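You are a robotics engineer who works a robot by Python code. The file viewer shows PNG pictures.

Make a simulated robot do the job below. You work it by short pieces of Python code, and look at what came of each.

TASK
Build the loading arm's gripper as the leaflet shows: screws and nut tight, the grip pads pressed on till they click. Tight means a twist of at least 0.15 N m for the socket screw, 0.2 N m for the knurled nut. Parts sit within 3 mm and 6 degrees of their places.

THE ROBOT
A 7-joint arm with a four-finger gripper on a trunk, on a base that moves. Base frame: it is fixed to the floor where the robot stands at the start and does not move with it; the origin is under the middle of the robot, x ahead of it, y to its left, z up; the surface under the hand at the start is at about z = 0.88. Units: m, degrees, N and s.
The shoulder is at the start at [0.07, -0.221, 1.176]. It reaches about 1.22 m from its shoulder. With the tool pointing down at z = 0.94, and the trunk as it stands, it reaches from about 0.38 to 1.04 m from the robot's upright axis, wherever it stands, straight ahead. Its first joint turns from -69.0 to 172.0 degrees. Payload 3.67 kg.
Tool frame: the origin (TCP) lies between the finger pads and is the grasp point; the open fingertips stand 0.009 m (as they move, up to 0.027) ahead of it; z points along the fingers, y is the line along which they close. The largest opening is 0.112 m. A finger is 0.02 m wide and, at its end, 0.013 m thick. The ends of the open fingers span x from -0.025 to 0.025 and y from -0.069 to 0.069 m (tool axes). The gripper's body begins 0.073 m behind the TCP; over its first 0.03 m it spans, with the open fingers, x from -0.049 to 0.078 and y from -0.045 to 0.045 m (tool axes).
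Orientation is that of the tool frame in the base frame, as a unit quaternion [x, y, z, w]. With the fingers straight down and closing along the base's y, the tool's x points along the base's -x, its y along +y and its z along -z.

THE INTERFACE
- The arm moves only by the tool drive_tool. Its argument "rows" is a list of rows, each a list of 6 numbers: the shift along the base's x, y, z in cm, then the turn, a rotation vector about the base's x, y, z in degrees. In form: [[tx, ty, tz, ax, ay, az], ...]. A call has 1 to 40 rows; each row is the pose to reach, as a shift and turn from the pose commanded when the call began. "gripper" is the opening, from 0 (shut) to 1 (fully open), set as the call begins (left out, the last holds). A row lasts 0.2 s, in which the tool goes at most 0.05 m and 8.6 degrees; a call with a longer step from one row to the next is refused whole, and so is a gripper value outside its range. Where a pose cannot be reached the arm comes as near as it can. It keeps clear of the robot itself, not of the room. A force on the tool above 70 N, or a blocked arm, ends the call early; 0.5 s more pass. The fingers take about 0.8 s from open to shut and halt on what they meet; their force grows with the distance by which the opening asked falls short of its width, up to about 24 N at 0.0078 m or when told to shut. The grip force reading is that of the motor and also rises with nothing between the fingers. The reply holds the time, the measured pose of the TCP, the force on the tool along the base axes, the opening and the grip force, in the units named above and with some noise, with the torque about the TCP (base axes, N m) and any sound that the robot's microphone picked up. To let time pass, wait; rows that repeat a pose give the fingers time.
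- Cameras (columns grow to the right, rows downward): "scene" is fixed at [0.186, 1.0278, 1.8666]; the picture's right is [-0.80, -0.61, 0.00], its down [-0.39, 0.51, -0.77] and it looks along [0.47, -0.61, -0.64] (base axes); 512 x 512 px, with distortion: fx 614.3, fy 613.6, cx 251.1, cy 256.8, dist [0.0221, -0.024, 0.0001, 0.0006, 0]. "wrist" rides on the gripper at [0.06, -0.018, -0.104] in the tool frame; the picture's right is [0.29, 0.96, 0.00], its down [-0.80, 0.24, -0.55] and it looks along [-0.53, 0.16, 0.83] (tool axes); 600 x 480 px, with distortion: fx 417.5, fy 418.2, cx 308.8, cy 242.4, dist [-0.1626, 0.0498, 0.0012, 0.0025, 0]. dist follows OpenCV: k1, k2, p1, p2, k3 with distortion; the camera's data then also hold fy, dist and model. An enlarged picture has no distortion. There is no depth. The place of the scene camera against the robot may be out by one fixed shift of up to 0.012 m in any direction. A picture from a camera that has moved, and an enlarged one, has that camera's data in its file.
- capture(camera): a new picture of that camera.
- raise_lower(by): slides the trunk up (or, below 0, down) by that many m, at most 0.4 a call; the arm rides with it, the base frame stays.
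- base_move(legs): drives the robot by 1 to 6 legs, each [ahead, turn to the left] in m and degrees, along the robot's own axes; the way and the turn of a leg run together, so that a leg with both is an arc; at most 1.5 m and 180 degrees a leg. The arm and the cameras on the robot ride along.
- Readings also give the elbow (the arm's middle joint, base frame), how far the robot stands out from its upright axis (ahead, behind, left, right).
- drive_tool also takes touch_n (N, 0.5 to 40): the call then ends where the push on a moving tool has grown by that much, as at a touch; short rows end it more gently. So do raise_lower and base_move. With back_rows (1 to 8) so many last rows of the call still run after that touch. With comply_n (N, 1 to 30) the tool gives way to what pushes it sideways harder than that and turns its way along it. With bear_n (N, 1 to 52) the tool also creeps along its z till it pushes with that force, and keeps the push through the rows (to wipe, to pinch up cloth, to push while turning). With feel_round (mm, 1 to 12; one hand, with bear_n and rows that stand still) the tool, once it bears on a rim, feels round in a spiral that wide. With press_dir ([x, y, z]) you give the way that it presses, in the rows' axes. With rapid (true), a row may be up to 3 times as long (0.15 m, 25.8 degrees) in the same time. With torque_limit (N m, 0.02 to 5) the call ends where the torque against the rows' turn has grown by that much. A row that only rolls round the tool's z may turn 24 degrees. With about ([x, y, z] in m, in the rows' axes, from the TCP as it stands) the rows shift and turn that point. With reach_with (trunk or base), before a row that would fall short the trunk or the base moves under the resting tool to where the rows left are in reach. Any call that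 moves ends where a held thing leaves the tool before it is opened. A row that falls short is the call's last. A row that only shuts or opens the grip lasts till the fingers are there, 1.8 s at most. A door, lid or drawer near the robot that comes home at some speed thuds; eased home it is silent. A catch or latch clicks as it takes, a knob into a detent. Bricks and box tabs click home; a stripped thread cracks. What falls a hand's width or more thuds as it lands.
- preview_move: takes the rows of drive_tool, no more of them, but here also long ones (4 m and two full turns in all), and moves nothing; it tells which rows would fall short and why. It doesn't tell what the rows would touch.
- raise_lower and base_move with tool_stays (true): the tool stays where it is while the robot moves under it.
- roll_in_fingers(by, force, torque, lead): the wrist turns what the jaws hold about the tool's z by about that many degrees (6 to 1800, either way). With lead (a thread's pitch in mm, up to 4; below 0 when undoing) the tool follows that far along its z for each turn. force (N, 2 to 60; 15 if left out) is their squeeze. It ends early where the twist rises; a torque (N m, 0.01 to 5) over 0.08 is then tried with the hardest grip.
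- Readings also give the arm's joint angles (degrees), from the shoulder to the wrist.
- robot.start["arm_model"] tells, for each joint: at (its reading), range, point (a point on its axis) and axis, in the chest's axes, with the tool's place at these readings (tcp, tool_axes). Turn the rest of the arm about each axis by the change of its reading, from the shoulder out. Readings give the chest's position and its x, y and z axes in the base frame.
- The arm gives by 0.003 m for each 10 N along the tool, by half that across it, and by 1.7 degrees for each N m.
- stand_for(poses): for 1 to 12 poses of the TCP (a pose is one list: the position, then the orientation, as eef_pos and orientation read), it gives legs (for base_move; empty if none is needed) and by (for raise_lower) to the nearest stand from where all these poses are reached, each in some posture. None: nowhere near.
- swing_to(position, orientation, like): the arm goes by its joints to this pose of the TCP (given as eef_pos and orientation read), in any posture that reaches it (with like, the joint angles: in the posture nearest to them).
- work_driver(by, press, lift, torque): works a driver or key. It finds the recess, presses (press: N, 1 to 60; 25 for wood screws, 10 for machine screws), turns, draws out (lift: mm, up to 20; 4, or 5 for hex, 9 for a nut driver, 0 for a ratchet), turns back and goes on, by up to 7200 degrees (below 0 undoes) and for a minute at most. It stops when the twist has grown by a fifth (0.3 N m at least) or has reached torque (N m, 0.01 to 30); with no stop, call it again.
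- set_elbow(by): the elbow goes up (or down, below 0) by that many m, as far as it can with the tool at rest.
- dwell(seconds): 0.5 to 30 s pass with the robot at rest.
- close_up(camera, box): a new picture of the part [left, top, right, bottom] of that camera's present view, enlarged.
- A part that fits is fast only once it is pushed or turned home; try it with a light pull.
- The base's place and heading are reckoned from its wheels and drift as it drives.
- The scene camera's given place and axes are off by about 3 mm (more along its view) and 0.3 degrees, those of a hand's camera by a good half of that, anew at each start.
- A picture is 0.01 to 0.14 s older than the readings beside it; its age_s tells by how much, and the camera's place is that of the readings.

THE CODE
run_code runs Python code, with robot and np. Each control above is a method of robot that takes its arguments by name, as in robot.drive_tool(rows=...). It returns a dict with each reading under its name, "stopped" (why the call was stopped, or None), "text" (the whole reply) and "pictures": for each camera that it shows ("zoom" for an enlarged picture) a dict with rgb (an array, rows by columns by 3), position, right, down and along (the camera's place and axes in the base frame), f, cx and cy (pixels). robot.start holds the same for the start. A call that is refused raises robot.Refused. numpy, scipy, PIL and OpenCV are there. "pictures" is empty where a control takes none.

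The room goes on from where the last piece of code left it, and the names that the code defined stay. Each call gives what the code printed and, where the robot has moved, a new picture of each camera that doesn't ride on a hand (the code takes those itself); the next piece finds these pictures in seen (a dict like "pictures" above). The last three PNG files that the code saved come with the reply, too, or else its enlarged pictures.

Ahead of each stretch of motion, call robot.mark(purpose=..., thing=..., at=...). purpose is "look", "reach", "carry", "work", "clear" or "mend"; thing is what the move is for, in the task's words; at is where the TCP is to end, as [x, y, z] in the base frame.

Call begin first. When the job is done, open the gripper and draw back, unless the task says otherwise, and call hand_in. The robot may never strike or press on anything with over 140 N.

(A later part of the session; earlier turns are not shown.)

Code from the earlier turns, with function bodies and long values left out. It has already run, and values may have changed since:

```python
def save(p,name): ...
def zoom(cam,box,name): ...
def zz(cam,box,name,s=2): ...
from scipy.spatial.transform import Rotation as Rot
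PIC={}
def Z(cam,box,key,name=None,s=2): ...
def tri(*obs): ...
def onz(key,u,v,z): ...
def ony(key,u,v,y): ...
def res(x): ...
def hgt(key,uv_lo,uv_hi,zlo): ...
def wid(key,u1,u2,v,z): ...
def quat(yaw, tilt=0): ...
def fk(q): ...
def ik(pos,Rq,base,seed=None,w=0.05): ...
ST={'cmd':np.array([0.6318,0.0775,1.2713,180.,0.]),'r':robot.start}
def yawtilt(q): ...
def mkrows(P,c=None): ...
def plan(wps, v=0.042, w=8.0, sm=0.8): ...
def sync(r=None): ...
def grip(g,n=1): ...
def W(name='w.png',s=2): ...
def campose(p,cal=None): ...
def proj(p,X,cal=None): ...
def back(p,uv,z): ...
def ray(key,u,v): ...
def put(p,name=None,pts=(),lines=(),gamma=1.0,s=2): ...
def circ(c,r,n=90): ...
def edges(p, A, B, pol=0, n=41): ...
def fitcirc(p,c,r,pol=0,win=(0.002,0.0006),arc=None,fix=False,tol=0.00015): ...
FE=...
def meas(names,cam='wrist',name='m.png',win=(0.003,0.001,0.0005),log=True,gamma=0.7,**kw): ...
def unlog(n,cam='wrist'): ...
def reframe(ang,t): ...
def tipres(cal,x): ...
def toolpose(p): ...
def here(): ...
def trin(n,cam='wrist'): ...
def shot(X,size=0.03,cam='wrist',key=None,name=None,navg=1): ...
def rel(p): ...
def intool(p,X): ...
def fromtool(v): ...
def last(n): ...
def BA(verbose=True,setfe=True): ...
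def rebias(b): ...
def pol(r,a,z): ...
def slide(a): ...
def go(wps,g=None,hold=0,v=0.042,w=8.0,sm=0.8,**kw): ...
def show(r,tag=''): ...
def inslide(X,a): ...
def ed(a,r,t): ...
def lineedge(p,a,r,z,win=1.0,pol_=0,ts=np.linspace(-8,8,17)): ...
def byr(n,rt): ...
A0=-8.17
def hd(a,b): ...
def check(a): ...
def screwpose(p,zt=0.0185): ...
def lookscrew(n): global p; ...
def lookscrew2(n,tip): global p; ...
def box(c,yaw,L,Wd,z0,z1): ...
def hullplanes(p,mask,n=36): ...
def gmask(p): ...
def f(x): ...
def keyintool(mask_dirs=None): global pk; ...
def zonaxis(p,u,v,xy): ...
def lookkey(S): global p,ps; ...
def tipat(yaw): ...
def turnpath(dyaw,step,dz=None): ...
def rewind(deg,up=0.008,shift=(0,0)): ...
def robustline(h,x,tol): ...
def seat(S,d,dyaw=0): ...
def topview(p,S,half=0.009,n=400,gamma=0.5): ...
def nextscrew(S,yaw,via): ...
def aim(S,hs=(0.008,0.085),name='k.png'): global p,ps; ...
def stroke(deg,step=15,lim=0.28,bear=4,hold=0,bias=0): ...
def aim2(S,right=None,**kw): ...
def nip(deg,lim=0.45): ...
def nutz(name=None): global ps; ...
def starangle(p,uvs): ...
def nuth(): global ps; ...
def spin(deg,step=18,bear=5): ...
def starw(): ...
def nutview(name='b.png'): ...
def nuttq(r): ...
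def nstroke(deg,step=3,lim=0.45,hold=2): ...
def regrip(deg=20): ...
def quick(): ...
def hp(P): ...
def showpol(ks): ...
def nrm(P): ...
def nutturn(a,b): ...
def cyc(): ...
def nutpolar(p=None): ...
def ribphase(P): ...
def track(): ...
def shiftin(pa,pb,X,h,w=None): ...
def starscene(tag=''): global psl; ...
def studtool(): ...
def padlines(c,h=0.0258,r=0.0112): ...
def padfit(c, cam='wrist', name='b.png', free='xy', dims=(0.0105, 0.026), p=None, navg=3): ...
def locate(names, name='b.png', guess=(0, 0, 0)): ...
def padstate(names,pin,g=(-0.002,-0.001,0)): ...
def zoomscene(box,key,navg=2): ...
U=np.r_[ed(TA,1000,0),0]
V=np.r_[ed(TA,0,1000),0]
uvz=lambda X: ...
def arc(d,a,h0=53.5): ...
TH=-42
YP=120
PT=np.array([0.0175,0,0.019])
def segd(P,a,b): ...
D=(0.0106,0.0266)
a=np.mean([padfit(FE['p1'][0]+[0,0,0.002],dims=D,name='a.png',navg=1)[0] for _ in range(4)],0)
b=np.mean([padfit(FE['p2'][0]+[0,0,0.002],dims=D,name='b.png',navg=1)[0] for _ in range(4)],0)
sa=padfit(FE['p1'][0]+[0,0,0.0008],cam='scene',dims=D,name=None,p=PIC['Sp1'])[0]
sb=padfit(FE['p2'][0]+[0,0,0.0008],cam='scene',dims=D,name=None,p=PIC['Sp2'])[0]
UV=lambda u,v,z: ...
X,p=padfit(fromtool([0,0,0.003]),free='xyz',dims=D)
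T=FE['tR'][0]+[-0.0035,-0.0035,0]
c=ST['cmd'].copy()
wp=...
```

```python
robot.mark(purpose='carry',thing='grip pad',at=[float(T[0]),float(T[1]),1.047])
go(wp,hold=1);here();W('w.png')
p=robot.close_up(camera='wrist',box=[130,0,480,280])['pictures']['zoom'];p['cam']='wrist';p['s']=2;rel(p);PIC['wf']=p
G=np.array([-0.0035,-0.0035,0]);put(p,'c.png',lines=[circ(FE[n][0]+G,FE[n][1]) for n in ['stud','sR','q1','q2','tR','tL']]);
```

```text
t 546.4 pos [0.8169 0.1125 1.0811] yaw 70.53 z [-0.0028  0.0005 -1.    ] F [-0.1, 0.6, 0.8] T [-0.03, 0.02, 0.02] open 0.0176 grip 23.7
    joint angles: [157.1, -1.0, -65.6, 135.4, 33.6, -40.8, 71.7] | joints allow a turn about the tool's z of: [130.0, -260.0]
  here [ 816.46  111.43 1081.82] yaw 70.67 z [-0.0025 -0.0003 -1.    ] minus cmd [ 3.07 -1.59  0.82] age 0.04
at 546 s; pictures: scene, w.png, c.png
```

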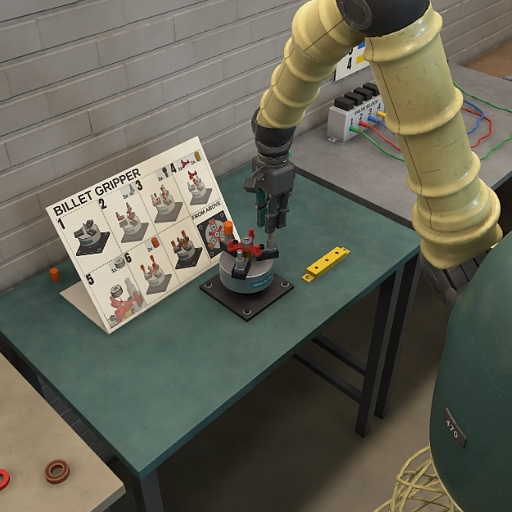

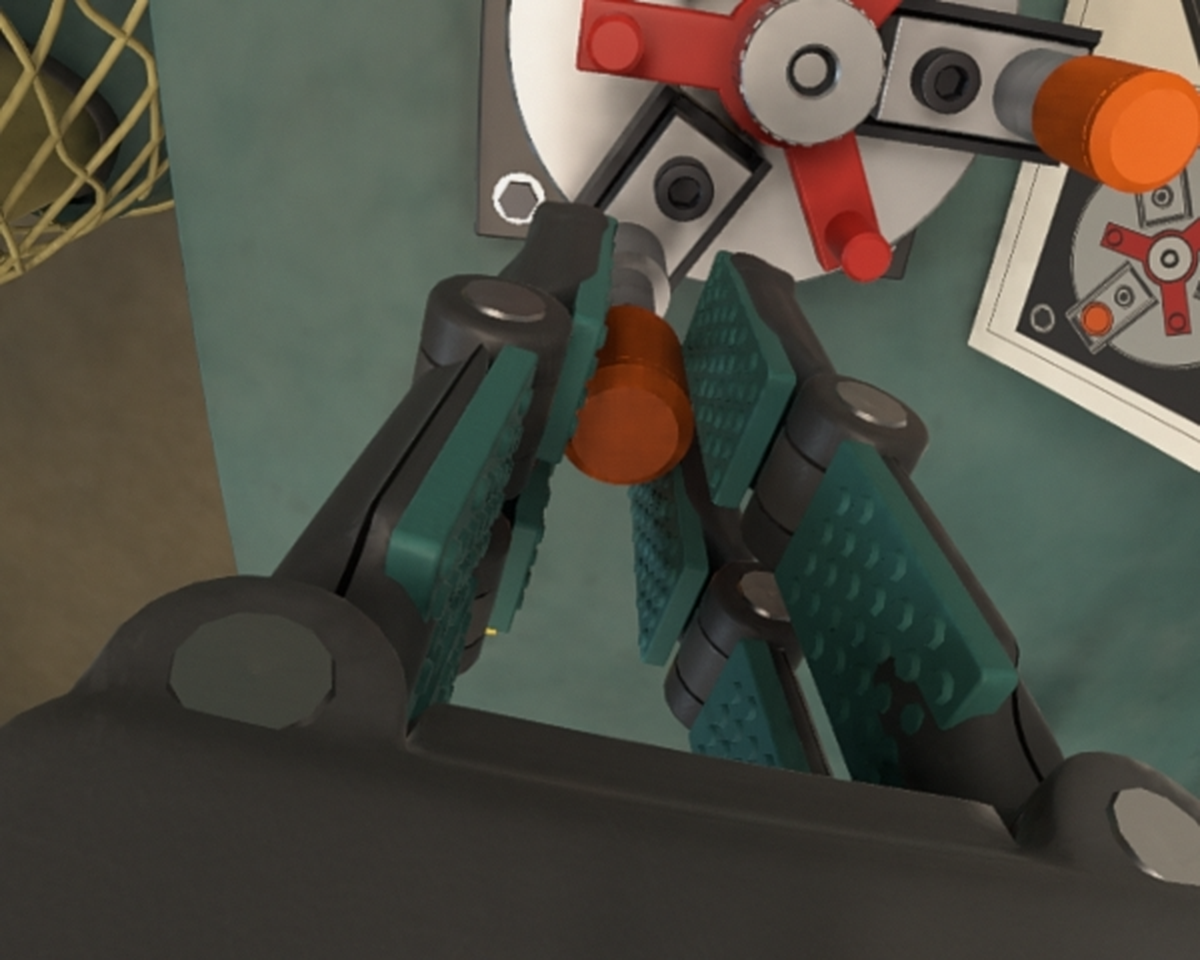

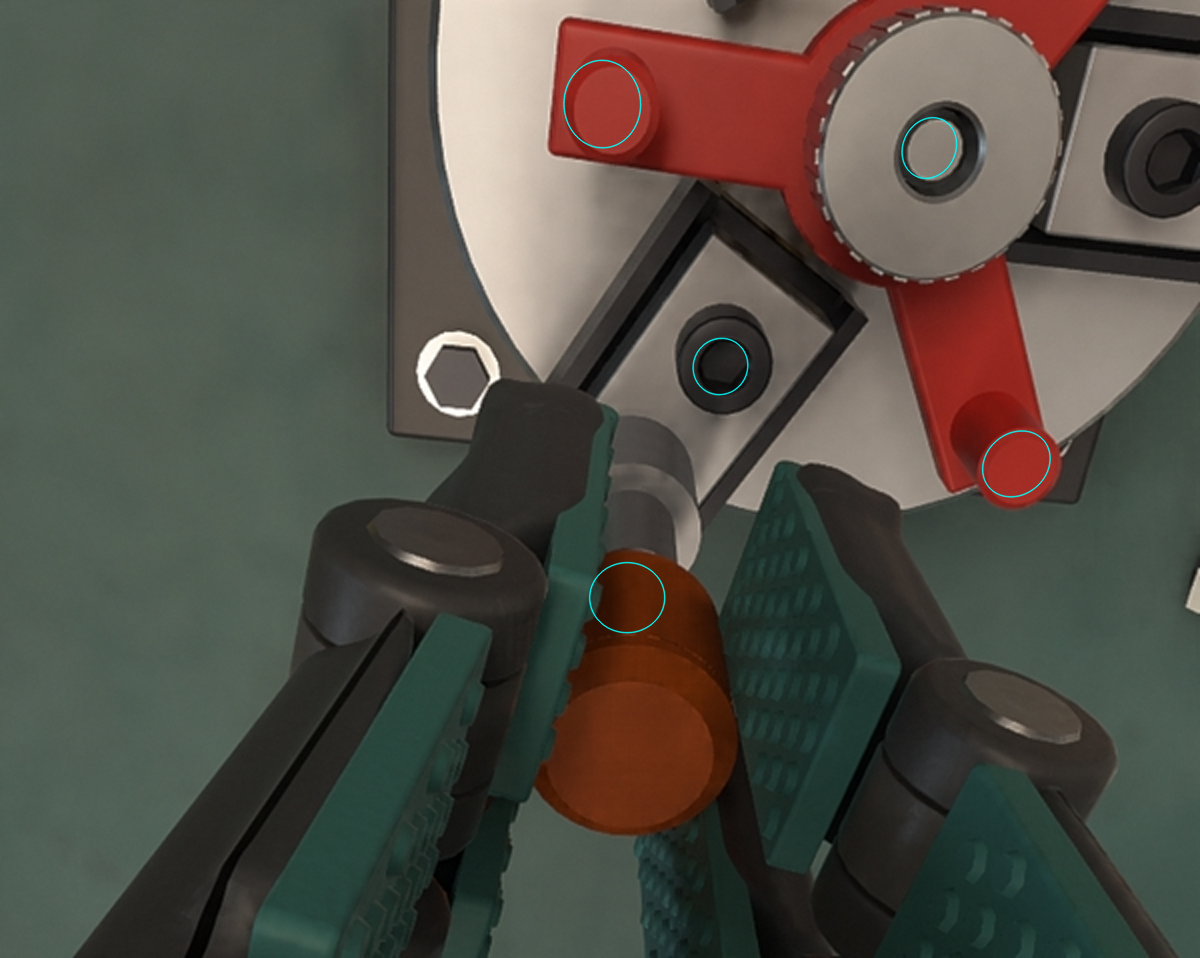

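```python
for k in range(3): FE['q%d'%k][0]=pol(0.036,A0+60+120*k-2.1,1.0297)+[0.0001,-0.0005,0]
locate(['stud','sR','sF','q1','q2'],guess=G);a=intool(ST['p'],ST['tf'](FE['tR'][0]))*1e3;print('pin in tool',a,ST['tf'](FE['tR'][0])-ST['cmd'][:3])
X,p=padfit(fromtool([0,0,0.003]),free='xyz',dims=D,name='c.png');put(shot(FE['stud'][0],0.05,cam='scene',navg=2),'a.png');
```

```text
stud d [-2.8  -3.79] in 1.00
sR d [-2.78 -3.67] in 0.93
sF d [-2.59 -4.12] in 0.97
q1 d [-2.54 -3.7 ] in 1.00
q2 d [-2.83 -3.98] in 0.98
shift [-2.63 -3.88 -0.06 -0.33] res px [ 2.3  1.1 -0.2  0.8 -1.1 -0.6 -1.  -0.5 -0.2 -0.7]
pin in tool [ 0.0673  0.7124 42.0598] [ 0.0006 -0.0002 -0.0421]
pad top [ 813.51  112.98 1077.05] r,h [10.6 26.6] inl 0.63 in tool [0.01 0.14 3.95]
at 546 s; pictures: b.png, c.png, a.png
```

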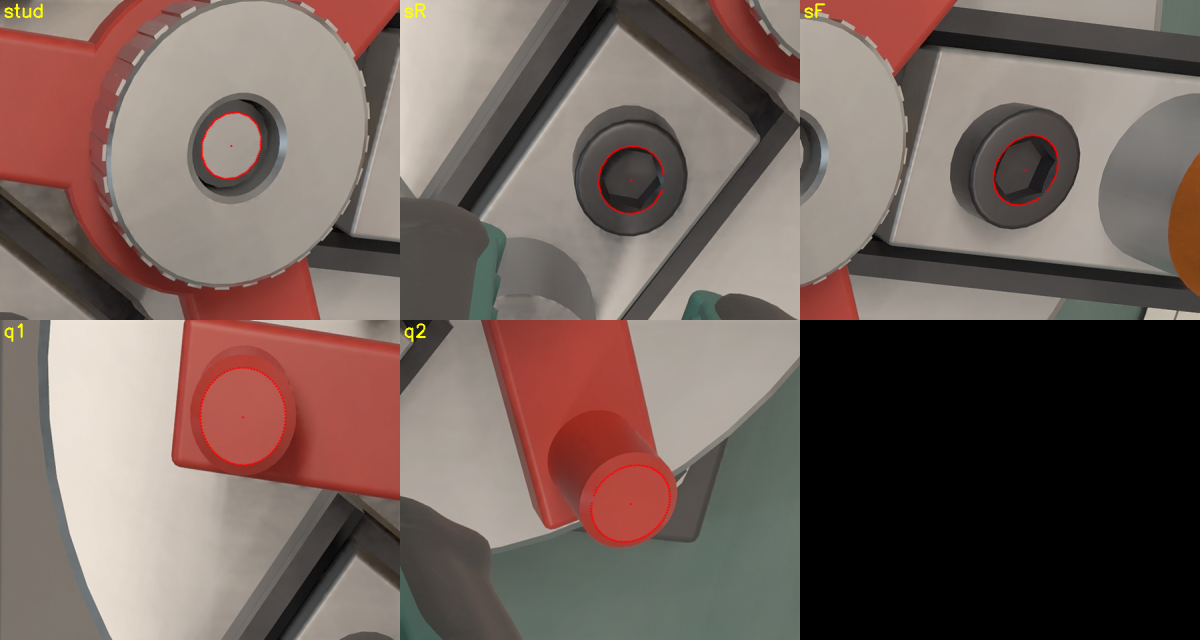

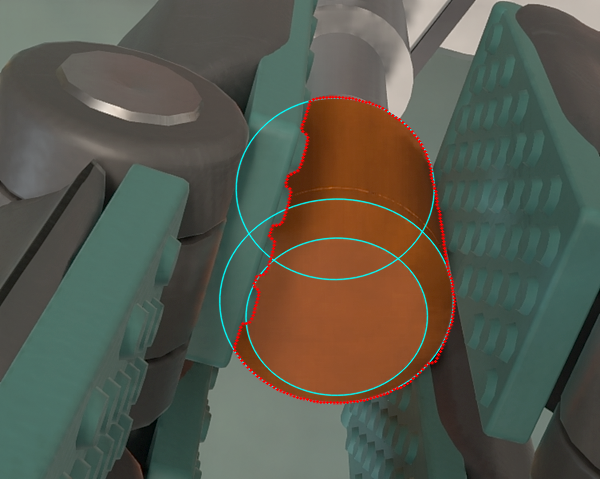

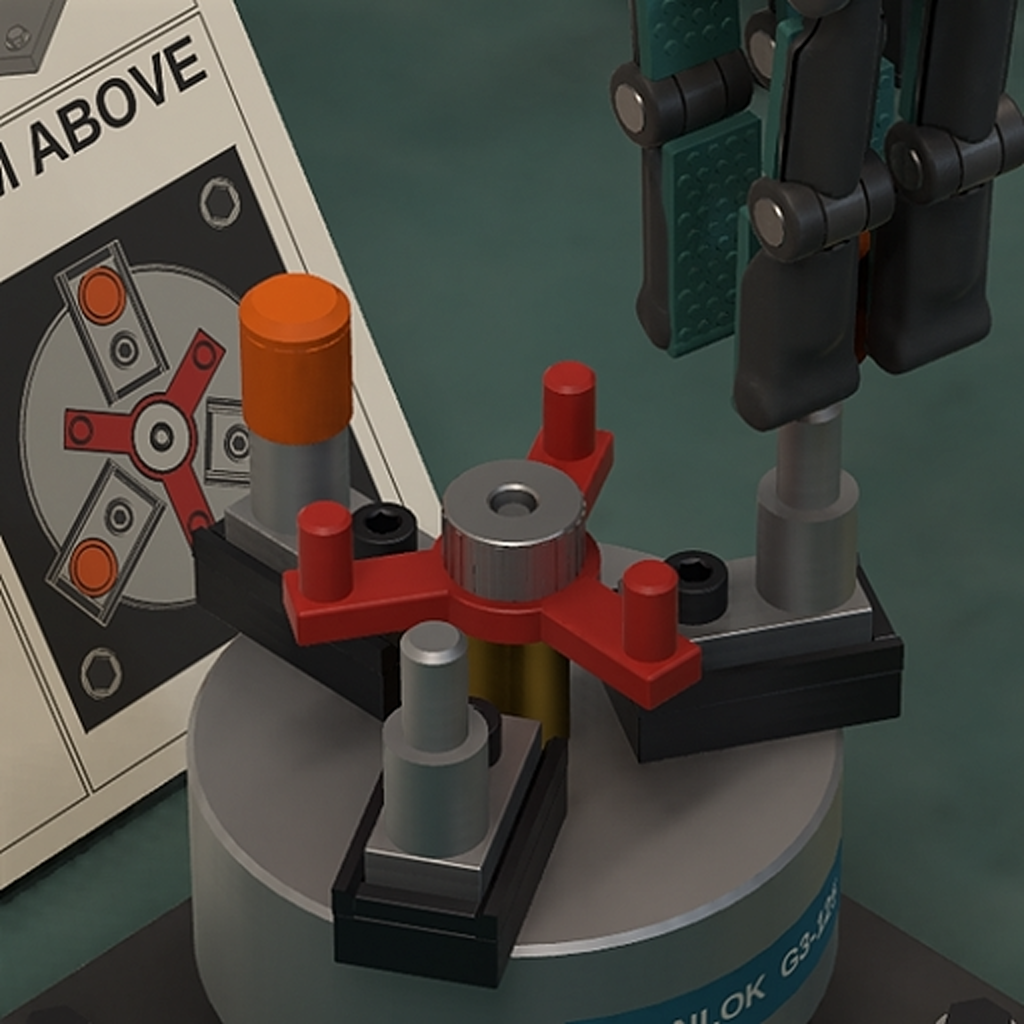

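```python
c=ST['cmd'].copy();x,y=c[0]+0.0005,c[1]-0.0002
r=go([[x,y,1.075,70,0,0.005],[x,y,1.060,70,0,0.003]],sm=0.3,touch_n=9)
if not r['stopped']:
    robot.mark(purpose='work',thing='grip pad',at=[float(x),float(y),1.047])
    r=go([[x,y,1.0428,70,0,0.003]],sm=0.3,touch_n=14)
print(ST['cmd']);padstate(['sR','stud','q2','sF'],'tR',g=(-0.003,-0.004,0))
```

```text
t 548.4 pos [0.8157 0.1112 1.0614] yaw 70.53 z [-0.0016 -0.0012 -1.    ] F [0.0, -3.2, 1.0] T [-0.05, -0.02, 0.01] open 0.0176 grip 23.7
    joint angles: [156.6, 0.9, -64.3, 136.0, 34.9, -37.9, 70.9] | joints allow a turn about the tool's z of: [130.0, -270.0]
 t 549.9 pos [0.8155 0.1114 1.0456] yaw 70.62 z [-0.0012  0.0016 -1.    ] F [-0.3, -3.1, 9.8] T [-0.05, -0.04, 0.0] open 0.0176 grip 23.6
    joint angles: [156.4, 2.6, -63.4, 136.4, 35.7, -35.8, 70.1] | joints allow a turn about the tool's z of: [130.0, -270.0] | heard: snap
[ 0.8139  0.1128  1.0428 70.      0.    ]
  here [ 816.01  111.22 1048.3 ] yaw 70.71 z [-0.0004  0.0016 -1.    ] minus cmd [ 2.13 -1.6   5.5 ] age 0.017
sR d [-3.05 -1.97] in 0.83
stud d [-3.83 -2.77] in 1.00
q2 d [-3.94 -1.58] in 0.59
sF d [-4.42 -3.05] in 0.99
shift [-2.65 -3.37 -4.03 -0.37] res px [-1.5  0.7  2.4  0.5 -1.3 -1.3]
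pin in tool [ 0.5421 -0.1196  7.8271]
pad top [ 814.02  113.02 1039.28] r,h [10.6 26.6] inl 0.58 in tool [0.23 0.07 3.52]
pad top over pin top 4.3
at 550 s; pictures: scene, b.png, c.png, a.png
```

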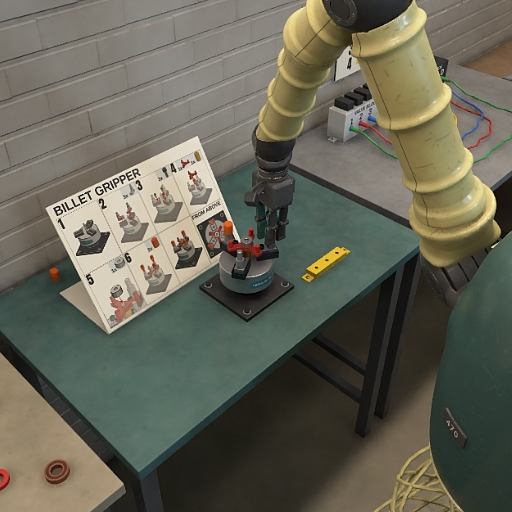

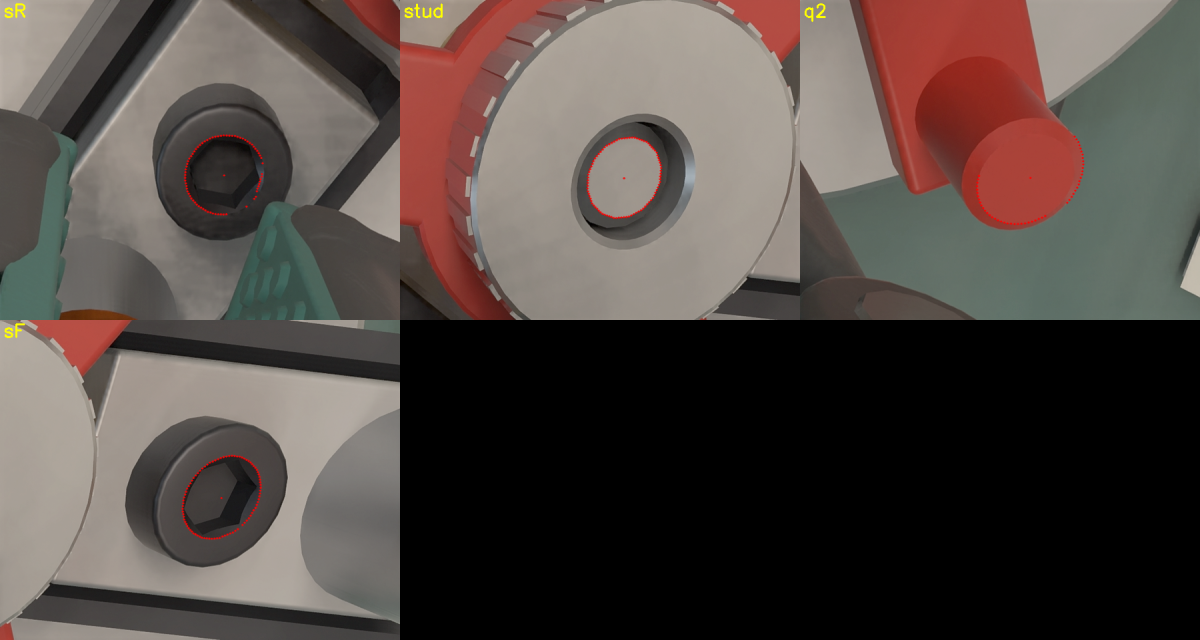

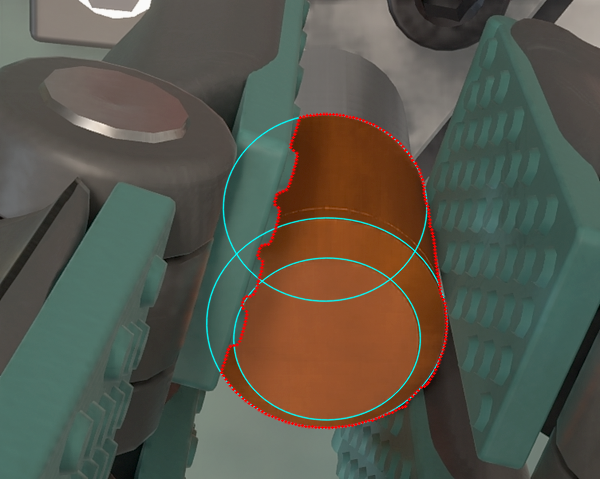

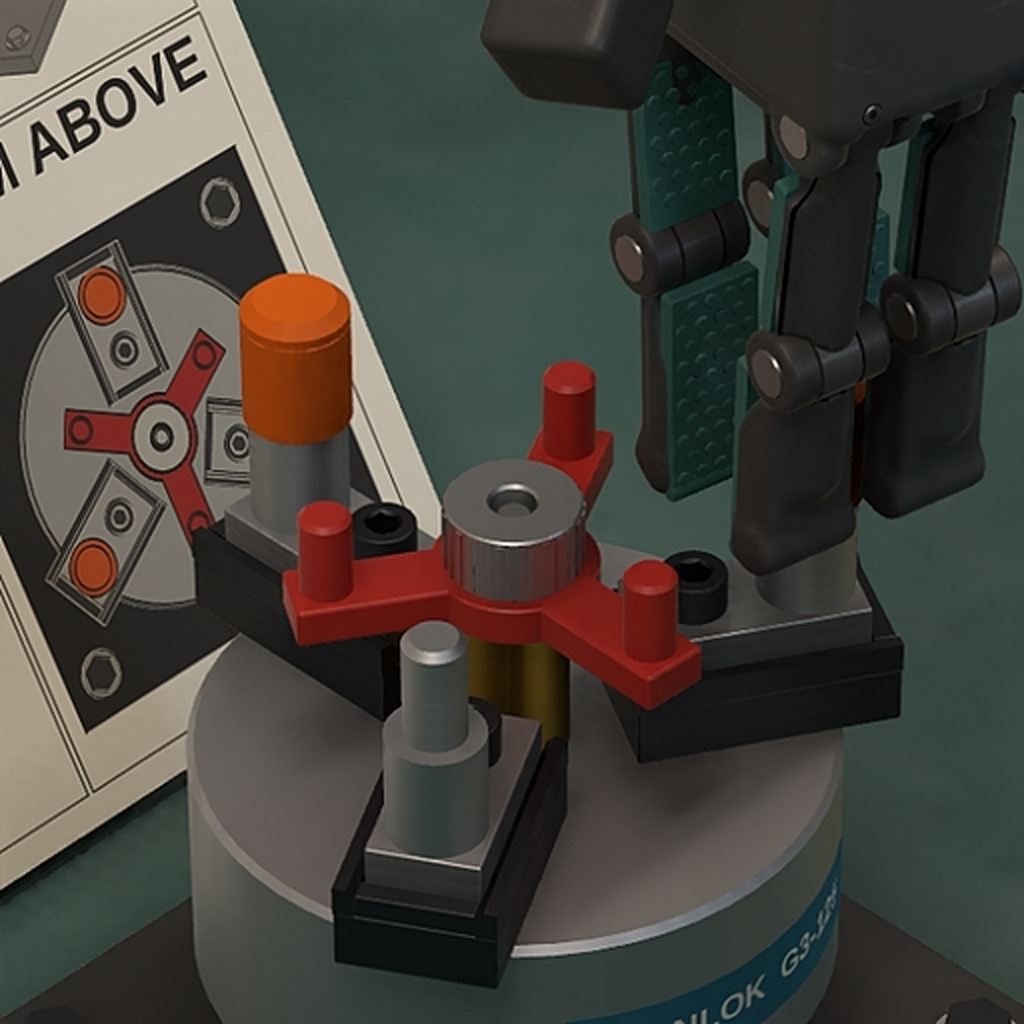

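```python
c=ST['cmd'].copy()
r=go([[c[0],c[1]-0.0004,1.0490,70,0,0.003]],sm=0.2,hold=2)
G2=np.array([-0.0022,-0.0058,0.0008])
def boxp(a,b,n=7): return np.array(np.meshgrid(*[np.linspace(a[i],b[i],n) for i in range(3)])).reshape(3,-1).T/1e3
rng=np.random.default_rng(0);sp=rng.normal(size=(400,3));sp/=np.linalg.norm(sp,axis=1)[:,None]
HP={'fing':np.vstack([boxp([-25,-31,-10],[25,31,27]),boxp([-28,-39,-73],[28,39,-10])]),'body':boxp([-49,-45,-140],[35,45,-73]),'cam':boxp([35,-45,-138],[92,5,-88]),'neck':boxp([-33,-33,-190],[33,33,-140],4),'ball':sp*0.048+[0,0,-0.2215]}
from scipy.spatial import cKDTree
LE=np.array([(0.932+(1.087-0.932)*s)*U+v*V+[0,0,0.882+0.258*s] for s in np.linspace(0,1,60) for v in np.linspace(0.18,0.598,90)]+[u*U+v*V+[0,0,0.883] for u in np.linspace(0.93,1.122,40) for v in np.linspace(0.4,0.599,40)])+G2;KD=cKDTree(LE)
def clear(Pp):
    out=[]
    for q in Pp:
        X=np.vstack([q[:3]+quat(q[3],q[4]).apply(h) for h in HP.values()])
        out.append([KD.query(X)[0].min(),1.2245-((X-G2)@U).max(),X[:,2].min()-0.8792-G2[2]])
    return np.round(np.array(out)*1e3)
P2=np.r_[sb[:2],0.8792+0.0133]+G2;tcp2=P2-quat(YP,TH).apply(PT)+[0,0,0.001];Z2=quat(YP,TH).apply([0,0,1])
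c=ST['cmd'].copy();pre=tcp2-0.075*Z2
wp=[[c[0]+0.002,c[1]+0.012,1.097,72,0,0.025],[0.87,0.33,1.10,85,-8],[1.01,0.52,1.06,105,-26],[1.15,0.515,1.01,118,-40],list(pre)+[YP,TH,0.03]]
ST['cmd'][2]=1.078;Pp=plan(wp);ST['cmd']=c
print(np.c_[np.round(Pp,3),clear(Pp)]);print(clear([np.r_[tcp2-s*Z2,YP,TH] for s in (0.06,0.04,0.02,0)]))
print(robot.preview_move(rows=mkrows(list(Pp)+[np.r_[tcp2,YP,TH]]))['text'])
```

```text
t 551.0 pos [0.8155 0.1114 1.0456] yaw 70.62 z [-0.0023  0.0033 -1.    ] F [-3.0, 0.3, -7.7] T [0.05, -0.06, 0.02] open 0.0176 grip 23.2
    mean force: [-1.53, -0.83, -7.55] | joint angles: [156.4, 2.6, -63.5, 136.4, 35.7, -35.9, 70.1] | joints allow a turn about the tool's z of: [130.0, -270.0]
[[  0.814   0.114   1.081  70.291  -0.001 178.    382.    174.   ]
 [  0.817   0.126   1.09   71.613  -0.244 182.    382.    183.   ]
 [  0.824   0.155   1.097  73.872  -1.2   184.    379.    189.   ]
 [  0.834   0.193   1.098  76.348  -2.676 181.    376.    190.   ]
 [  0.844   0.233   1.099  78.836  -4.207 178.    371.    190.   ]
 [  0.855   0.272   1.099  81.324  -5.738 175.    367.    190.   ]
 [  0.866   0.311   1.099  83.894  -7.406 170.    363.    189.   ]
 [  0.883   0.346   1.096  86.848  -9.719 159.    349.    185.   ]
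 [  0.906   0.379   1.09   90.177 -12.659 140.    330.    178.   ]
 [  0.93    0.411   1.083  93.577 -15.719 120.    311.    170.   ]
 [  0.954   0.444   1.076  96.976 -18.779 100.    292.    162.   ]
 [  0.978   0.476   1.069 100.376 -21.839  79.    274.    155.   ]
 [  1.003   0.504   1.062 103.795 -24.993  63.    254.    147.   ]
 [  1.035   0.517   1.051 107.285 -28.493  54.    227.    135.   ]
 [  1.073   0.518   1.038 110.833 -32.281  40.    190.    121.   ]
 [  1.111   0.516   1.024 114.362 -36.082  30.    150.    107.   ]
 [  1.144   0.51    1.011 117.161 -39.085  41.    116.     95.   ]
 [  1.168   0.495   1.001 118.504 -40.501  45.     90.     84.   ]
 [  1.187   0.475   0.992 119.083 -41.083  31.     68.     75.   ]
 [  1.205   0.456   0.983 119.604 -41.604  30.     48.     66.   ]
 [  1.216   0.444   0.977 119.926 -41.926  30.     35.     60.   ]
 [  1.218   0.441   0.976 120.    -42.     30.     32.     59.   ]]
[[30. 26. 48.]
 [32. 17. 33.]
 [26.  9. 18.]
 [26.  1.  3.]]
every row is in reach
at 551 s; pictures: scene
```

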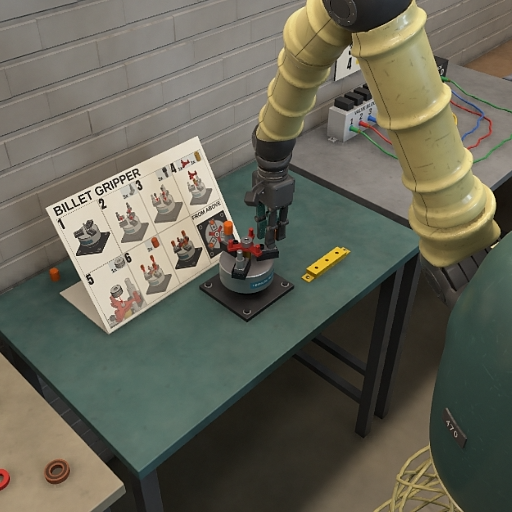

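```python
HP['fing']=np.vstack([boxp([-25,-27.5,-13],[25,27.5,27]),boxp([-27,-37,-73],[27,37,-14])])
TH=-50;YP=99
Rq=quat(YP,TH);corner=np.array([0.025,0,0.027])
low=np.r_[P2[:2]+ed(YP,2.0,0),0.8792+G2[2]+0.003];tcp2=low-Rq.apply(corner);Z2=Rq.apply([0,0,1]);PT=Rq.inv().apply(P2-tcp2);print('pad centre in tool',PT,'tcp',tcp2)
pre=tcp2-0.055*Z2+[0,0,0.005]
wp=[[c[0]+0.002,c[1]+0.012,1.097,71,0,0.025],[0.87,0.33,1.10,80,-6],[1.00,0.505,1.065,90,-22],[1.15,0.515,1.02,97,-40],list(pre-0.03*Z2-0.01*U)+[YP,TH+2,0.035],list(pre)+[YP,TH,0.02]]
c=ST['cmd'].copy();ST['cmd']=c.copy();ST['cmd'][2]=1.078;Pp=plan(wp);ST['cmd']=c
print(np.c_[np.round(Pp,3),clear(Pp),[uvz(q[:3]+quat(q[3],q[4]).apply([0,0,-0.2215])-G2) for q in Pp]]);print(clear([np.r_[tcp2-s*Z2,YP,TH] for s in (0.06,0.04,0.02,0)]))
print(robot.preview_move(rows=mkrows(list(Pp)+[np.r_[tcp2,YP,TH]]))['text'],ST['cmd'])
B=np.array([0.1697,0.2232,1.173,52.7])
for n,pos,q in [('p2',tcp2,Rq),('L',FE['tL'][0]-[0,0,0.009]-Rq.apply(PT),Rq)]:
    qq,e,PP=ik(pos,q,B,seed=[140,15,-35,95,11,-48,60]);print('  ',n,np.round(qq),round(e,4),'elbow',np.round(PP[3],2),'forearm to leaflet %.0f'%(segd(LE,PP[5],PP[4])*1e3))
```

```text
pad centre in tool [ 0.0158 -0.      0.0219] tcp [1.2424 0.4043 0.9195]
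[[   0.814    0.114    1.081   70.156   -0.001  181.     382.     174.     791.3    233.9   1301.6  ]
 [   0.817    0.127    1.09    70.946   -0.207  185.     381.     183.     792.5    247.8   1310.9  ]
 [   0.825    0.158    1.097   72.446   -0.982  186.     378.     190.     796.2    282.2   1317.6  ]
 [   0.835    0.198    1.098   74.2     -2.133  183.     374.     190.     801.4    327.4   1318.6  ]
 [   0.846    0.238    1.099   75.97    -3.313  180.     370.     190.     806.5    373.5   1319.   ]
 [   0.856    0.278    1.099   77.74    -4.493  176.     365.     190.     811.3    419.6   1319.3  ]
 [   0.869    0.318    1.099   79.527   -5.939  170.     359.     189.     817.9    466.    1318.3  ]
 [   0.888    0.354    1.095   81.373   -8.257  157.     345.     185.     831.3    513.2   1313.4  ]
 [   0.912    0.387    1.089   83.263  -11.22   137.     328.     177.     849.1    560.9   1305.   ]
 [   0.937    0.42     1.082   85.156  -14.25   117.     308.     170.     866.7    608.6   1295.8  ]
 [   0.962    0.453    1.075   87.05   -17.28    97.     288.     162.     883.6    655.9   1286.   ]
 [   0.987    0.485    1.068   88.942  -20.425   78.     267.     154.     901.     701.6   1275.1  ]
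 [   1.019    0.503    1.059   90.822  -24.285   54.     238.     144.     925.2    738.    1260.3  ]
 [   1.058    0.509    1.048   92.69   -28.917   34.     202.     132.     956.7    764.1   1240.8  ]
 [   1.098    0.512    1.036   94.555  -33.713   32.     165.     119.     989.     787.1   1219.2  ]
 [   1.136    0.512    1.023   96.271  -38.265   38.     129.     107.    1019.7    805.5   1196.4  ]
 [   1.168    0.503    1.009   97.462  -41.958   56.      98.      93.    1047.     811.    1173.4  ]
 [   1.195    0.487    0.995   98.241  -44.972   64.      70.      78.    1071.7    806.8   1150.5  ]
 [   1.217    0.471    0.98    98.799  -47.492   67.      47.      64.    1092.4    800.    1129.3  ]
 [   1.23     0.457    0.968   98.993  -49.095   53.      33.      52.    1105.2    791.4   1112.7  ]
 [   1.235    0.448    0.961   99.     -49.834   45.      27.      45.    1110.8    785.2   1103.5  ]
 [   1.236    0.446    0.96    99.     -50.      44.      25.      43.    1112.1    783.8   1101.4  ]]
[[43. 26. 42.]
 [31. 22. 29.]
 [26. 17. 16.]
 [26. 13.  3.]]
every row is in reach [ 0.8139  0.1124  1.049  70.      0.    ]
   p2 [109.  24.  -8.  50. -47. -82. 126.] 0.0002 elbow [0.84 0.38 1.29] forearm to leaflet 91
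   L [156.   9. -20. 131. -54. -61. 155.] 0.0 elbow [0.61 0.28 1.63] forearm to leaflet 326
at 551 s; pictures: scene
```

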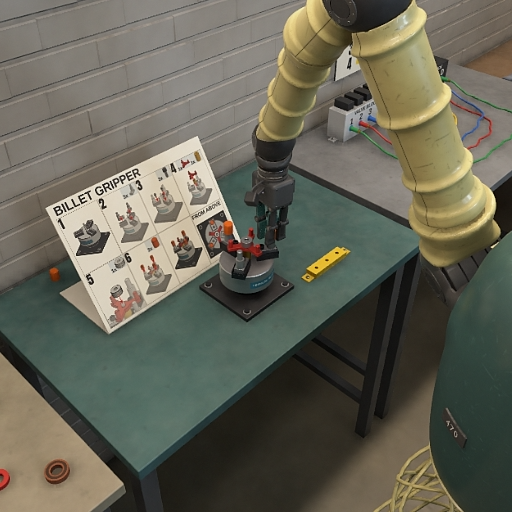

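```python
c=ST['cmd'].copy();robot.mark(purpose='clear',thing='grip pad',at=[float(c[0]),float(c[1]),1.08])
grip(0.030,2)
go([[c[0],c[1],1.078,70,0,0.02]],sm=0.3)
robot.mark(purpose='reach',thing='grip pad',at=[float(v) for v in tcp2])
r=go(wp,hold=1);print('elbow',r['elbow']);here();W('w.png')
def forearm():
    r=ST['r'];w=np.array(r['eef_pos'])+Rot.from_quat(r['orientation']).apply([0,0,-0.2215]);print('forearm axis to leaflet %.0f'%(segd(LE,w,np.array(r['elbow']))*1e3),'elbow',r['elbow'])
forearm()
X,p=padfit(P2+[0,0,0.0133],dims=D,free='xyz');print('off',(X-P2-[0,0,0.0133])*1e3)
put(zoomscene([0,170,190,360],'z'),'a.png',gamma=0.7);
```

```text
grip t 552.6 pos [0.8156 0.1131 1.0466] yaw 70.62 z [-0.0012  0.0016 -1.    ] F [0.0, -1.0, -0.6] T [-0.02, 0.0, 0.0] open 0.0302 grip 0.2
    mean force: [0.26, -0.3, -0.06] | joint angles: [156.4, 2.6, -63.4, 136.4, 35.7, -35.8, 70.1] | joints allow a turn about the tool's z of: [130.0, -270.0]
 t 553.8 pos [0.8164 0.1118 1.078 ] yaw 70.62 z [-0.0012  0.0016 -1.    ] F [-0.3, -0.3, -0.4] T [-0.02, -0.03, 0.01] open 0.0302 grip 0.1
    joint angles: [157.0, -0.7, -65.5, 135.3, 33.8, -40.5, 71.4] | joints allow a turn about the tool's z of: [130.0, -260.0]
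 t 559.4 pos [1.2381 0.4461 0.9605] yaw 98.99 z [ 0.1096 -0.7546 -0.647 ] F [-0.1, 0.1, -0.5] T [-0.02, 0.01, 0.02] open 0.0302 grip 0.0
    joint angles: [99.1, 6.0, -53.8, 44.9, 5.1, -79.9, 104.2] | joints allow a turn about the tool's z of: [80.0, -300.0]
elbow [0.7642, 0.5007, 1.233]
  here [1239.84  445.69  960.94] yaw 99.06 z [ 0.111  -0.7546 -0.6467] minus cmd [ 4.03 -0.2   1.08] age 0.028
forearm axis to leaflet 156 elbow [0.7642, 0.5007, 1.233]
pad top [1244.31  397.27  906.53] r,h [10.6 26.6] inl 0.86 in tool [ 8.83  1.35 72.11]
off [ 0.8744 -0.4725 -0.0666]
at 559 s; pictures: scene, w.png, b.png, a.png
```

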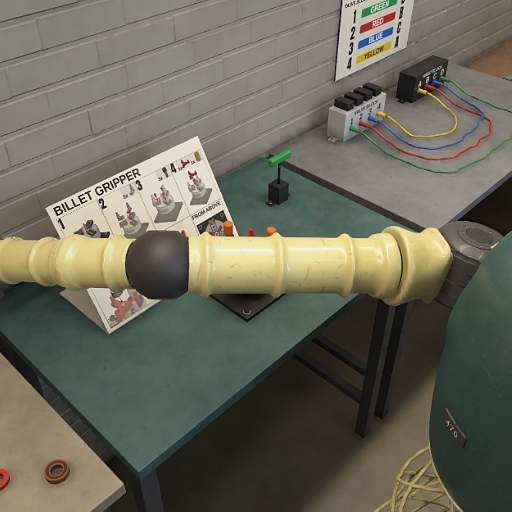

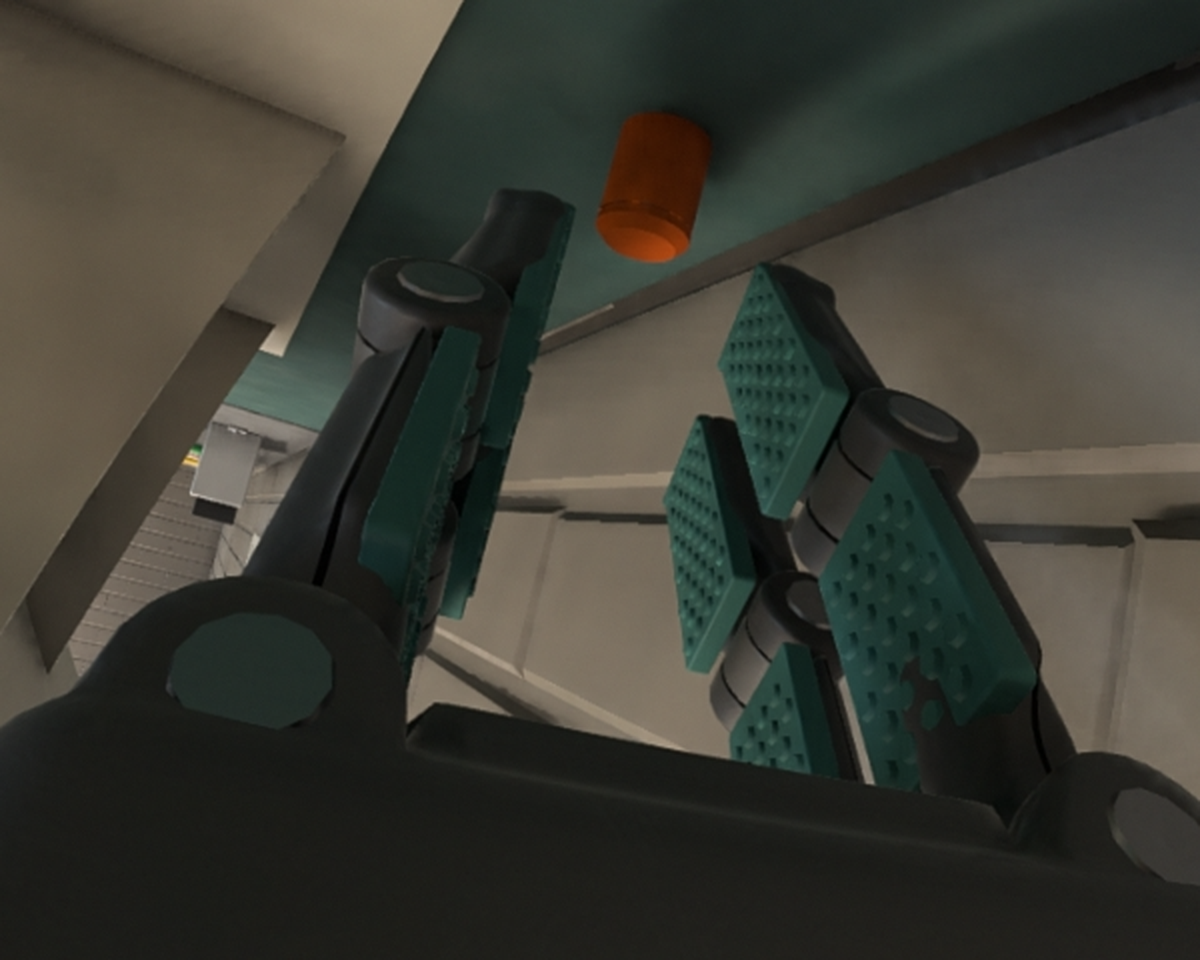

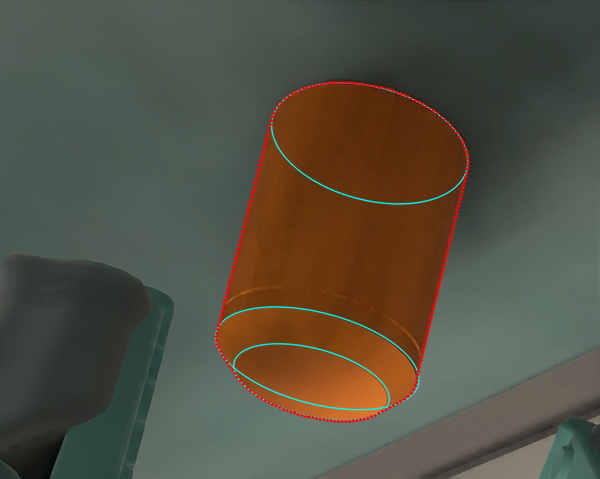

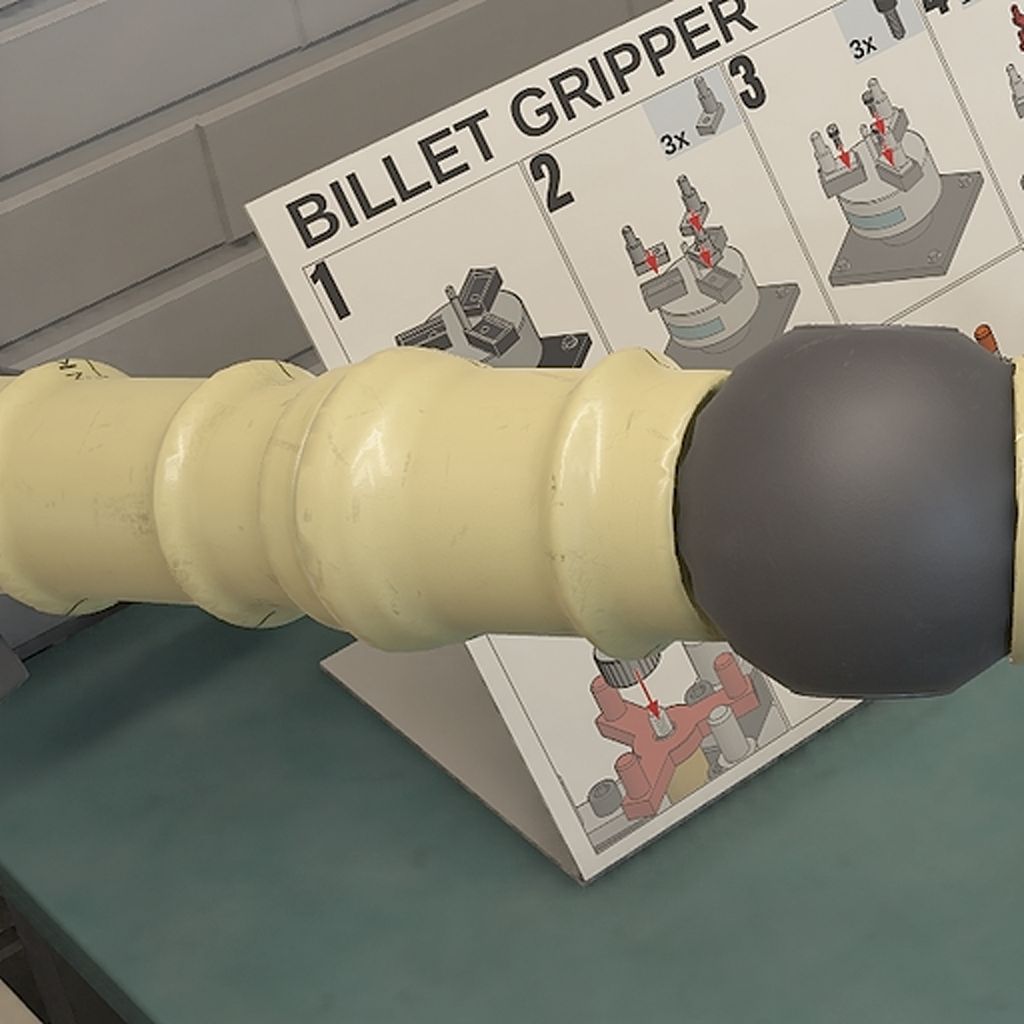

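```python
tg=tcp2+[0.0008,-0.0005,0.0007]
r=go([list(tg-0.015*Z2+[0,0,0.001])+[YP,TH,0.006],list(tg)+[YP,TH,0.005]],sm=0.4,touch_n=4,hold=1);forearm();here()
X,p=padfit(P2+[0.0008,-0.0005,0.0133],dims=D,free='xyz');print('centre in tool',intool(p,X-[0,0,0.0133])*1e3,'corner over table',(fromtool(corner)[2]-X[2]+0.0266)*1e3);W('w.png');
```

```text
t 562.3 pos [1.2454 0.4043 0.9199] yaw 98.99 z [ 0.1096 -0.7546 -0.647 ] F [0.8, 0.6, -0.3] T [-0.03, 0.01, -0.01] open 0.0302 grip 0.1
    joint angles: [97.7, 7.3, -53.4, 48.2, 5.3, -74.7, 104.2] | joints allow a turn about the tool's z of: [80.0, -300.0]
forearm axis to leaflet 116 elbow [0.7721, 0.4922, 1.2164]
  here [1246.41  403.85  920.33] yaw 99.03 z [ 0.1112 -0.7556 -0.6455] minus cmd [3.21 0.07 0.12] age 0.02
pad top [1244.28  397.01  907.26] r,h [10.6 26.6] inl 0.65 in tool [ 5.46  0.15 13.59]
centre in tool [15.6226  0.2911 22.1691] corner over table 3.0364545266983596
at 562 s; pictures: scene, b.png, w.png
```

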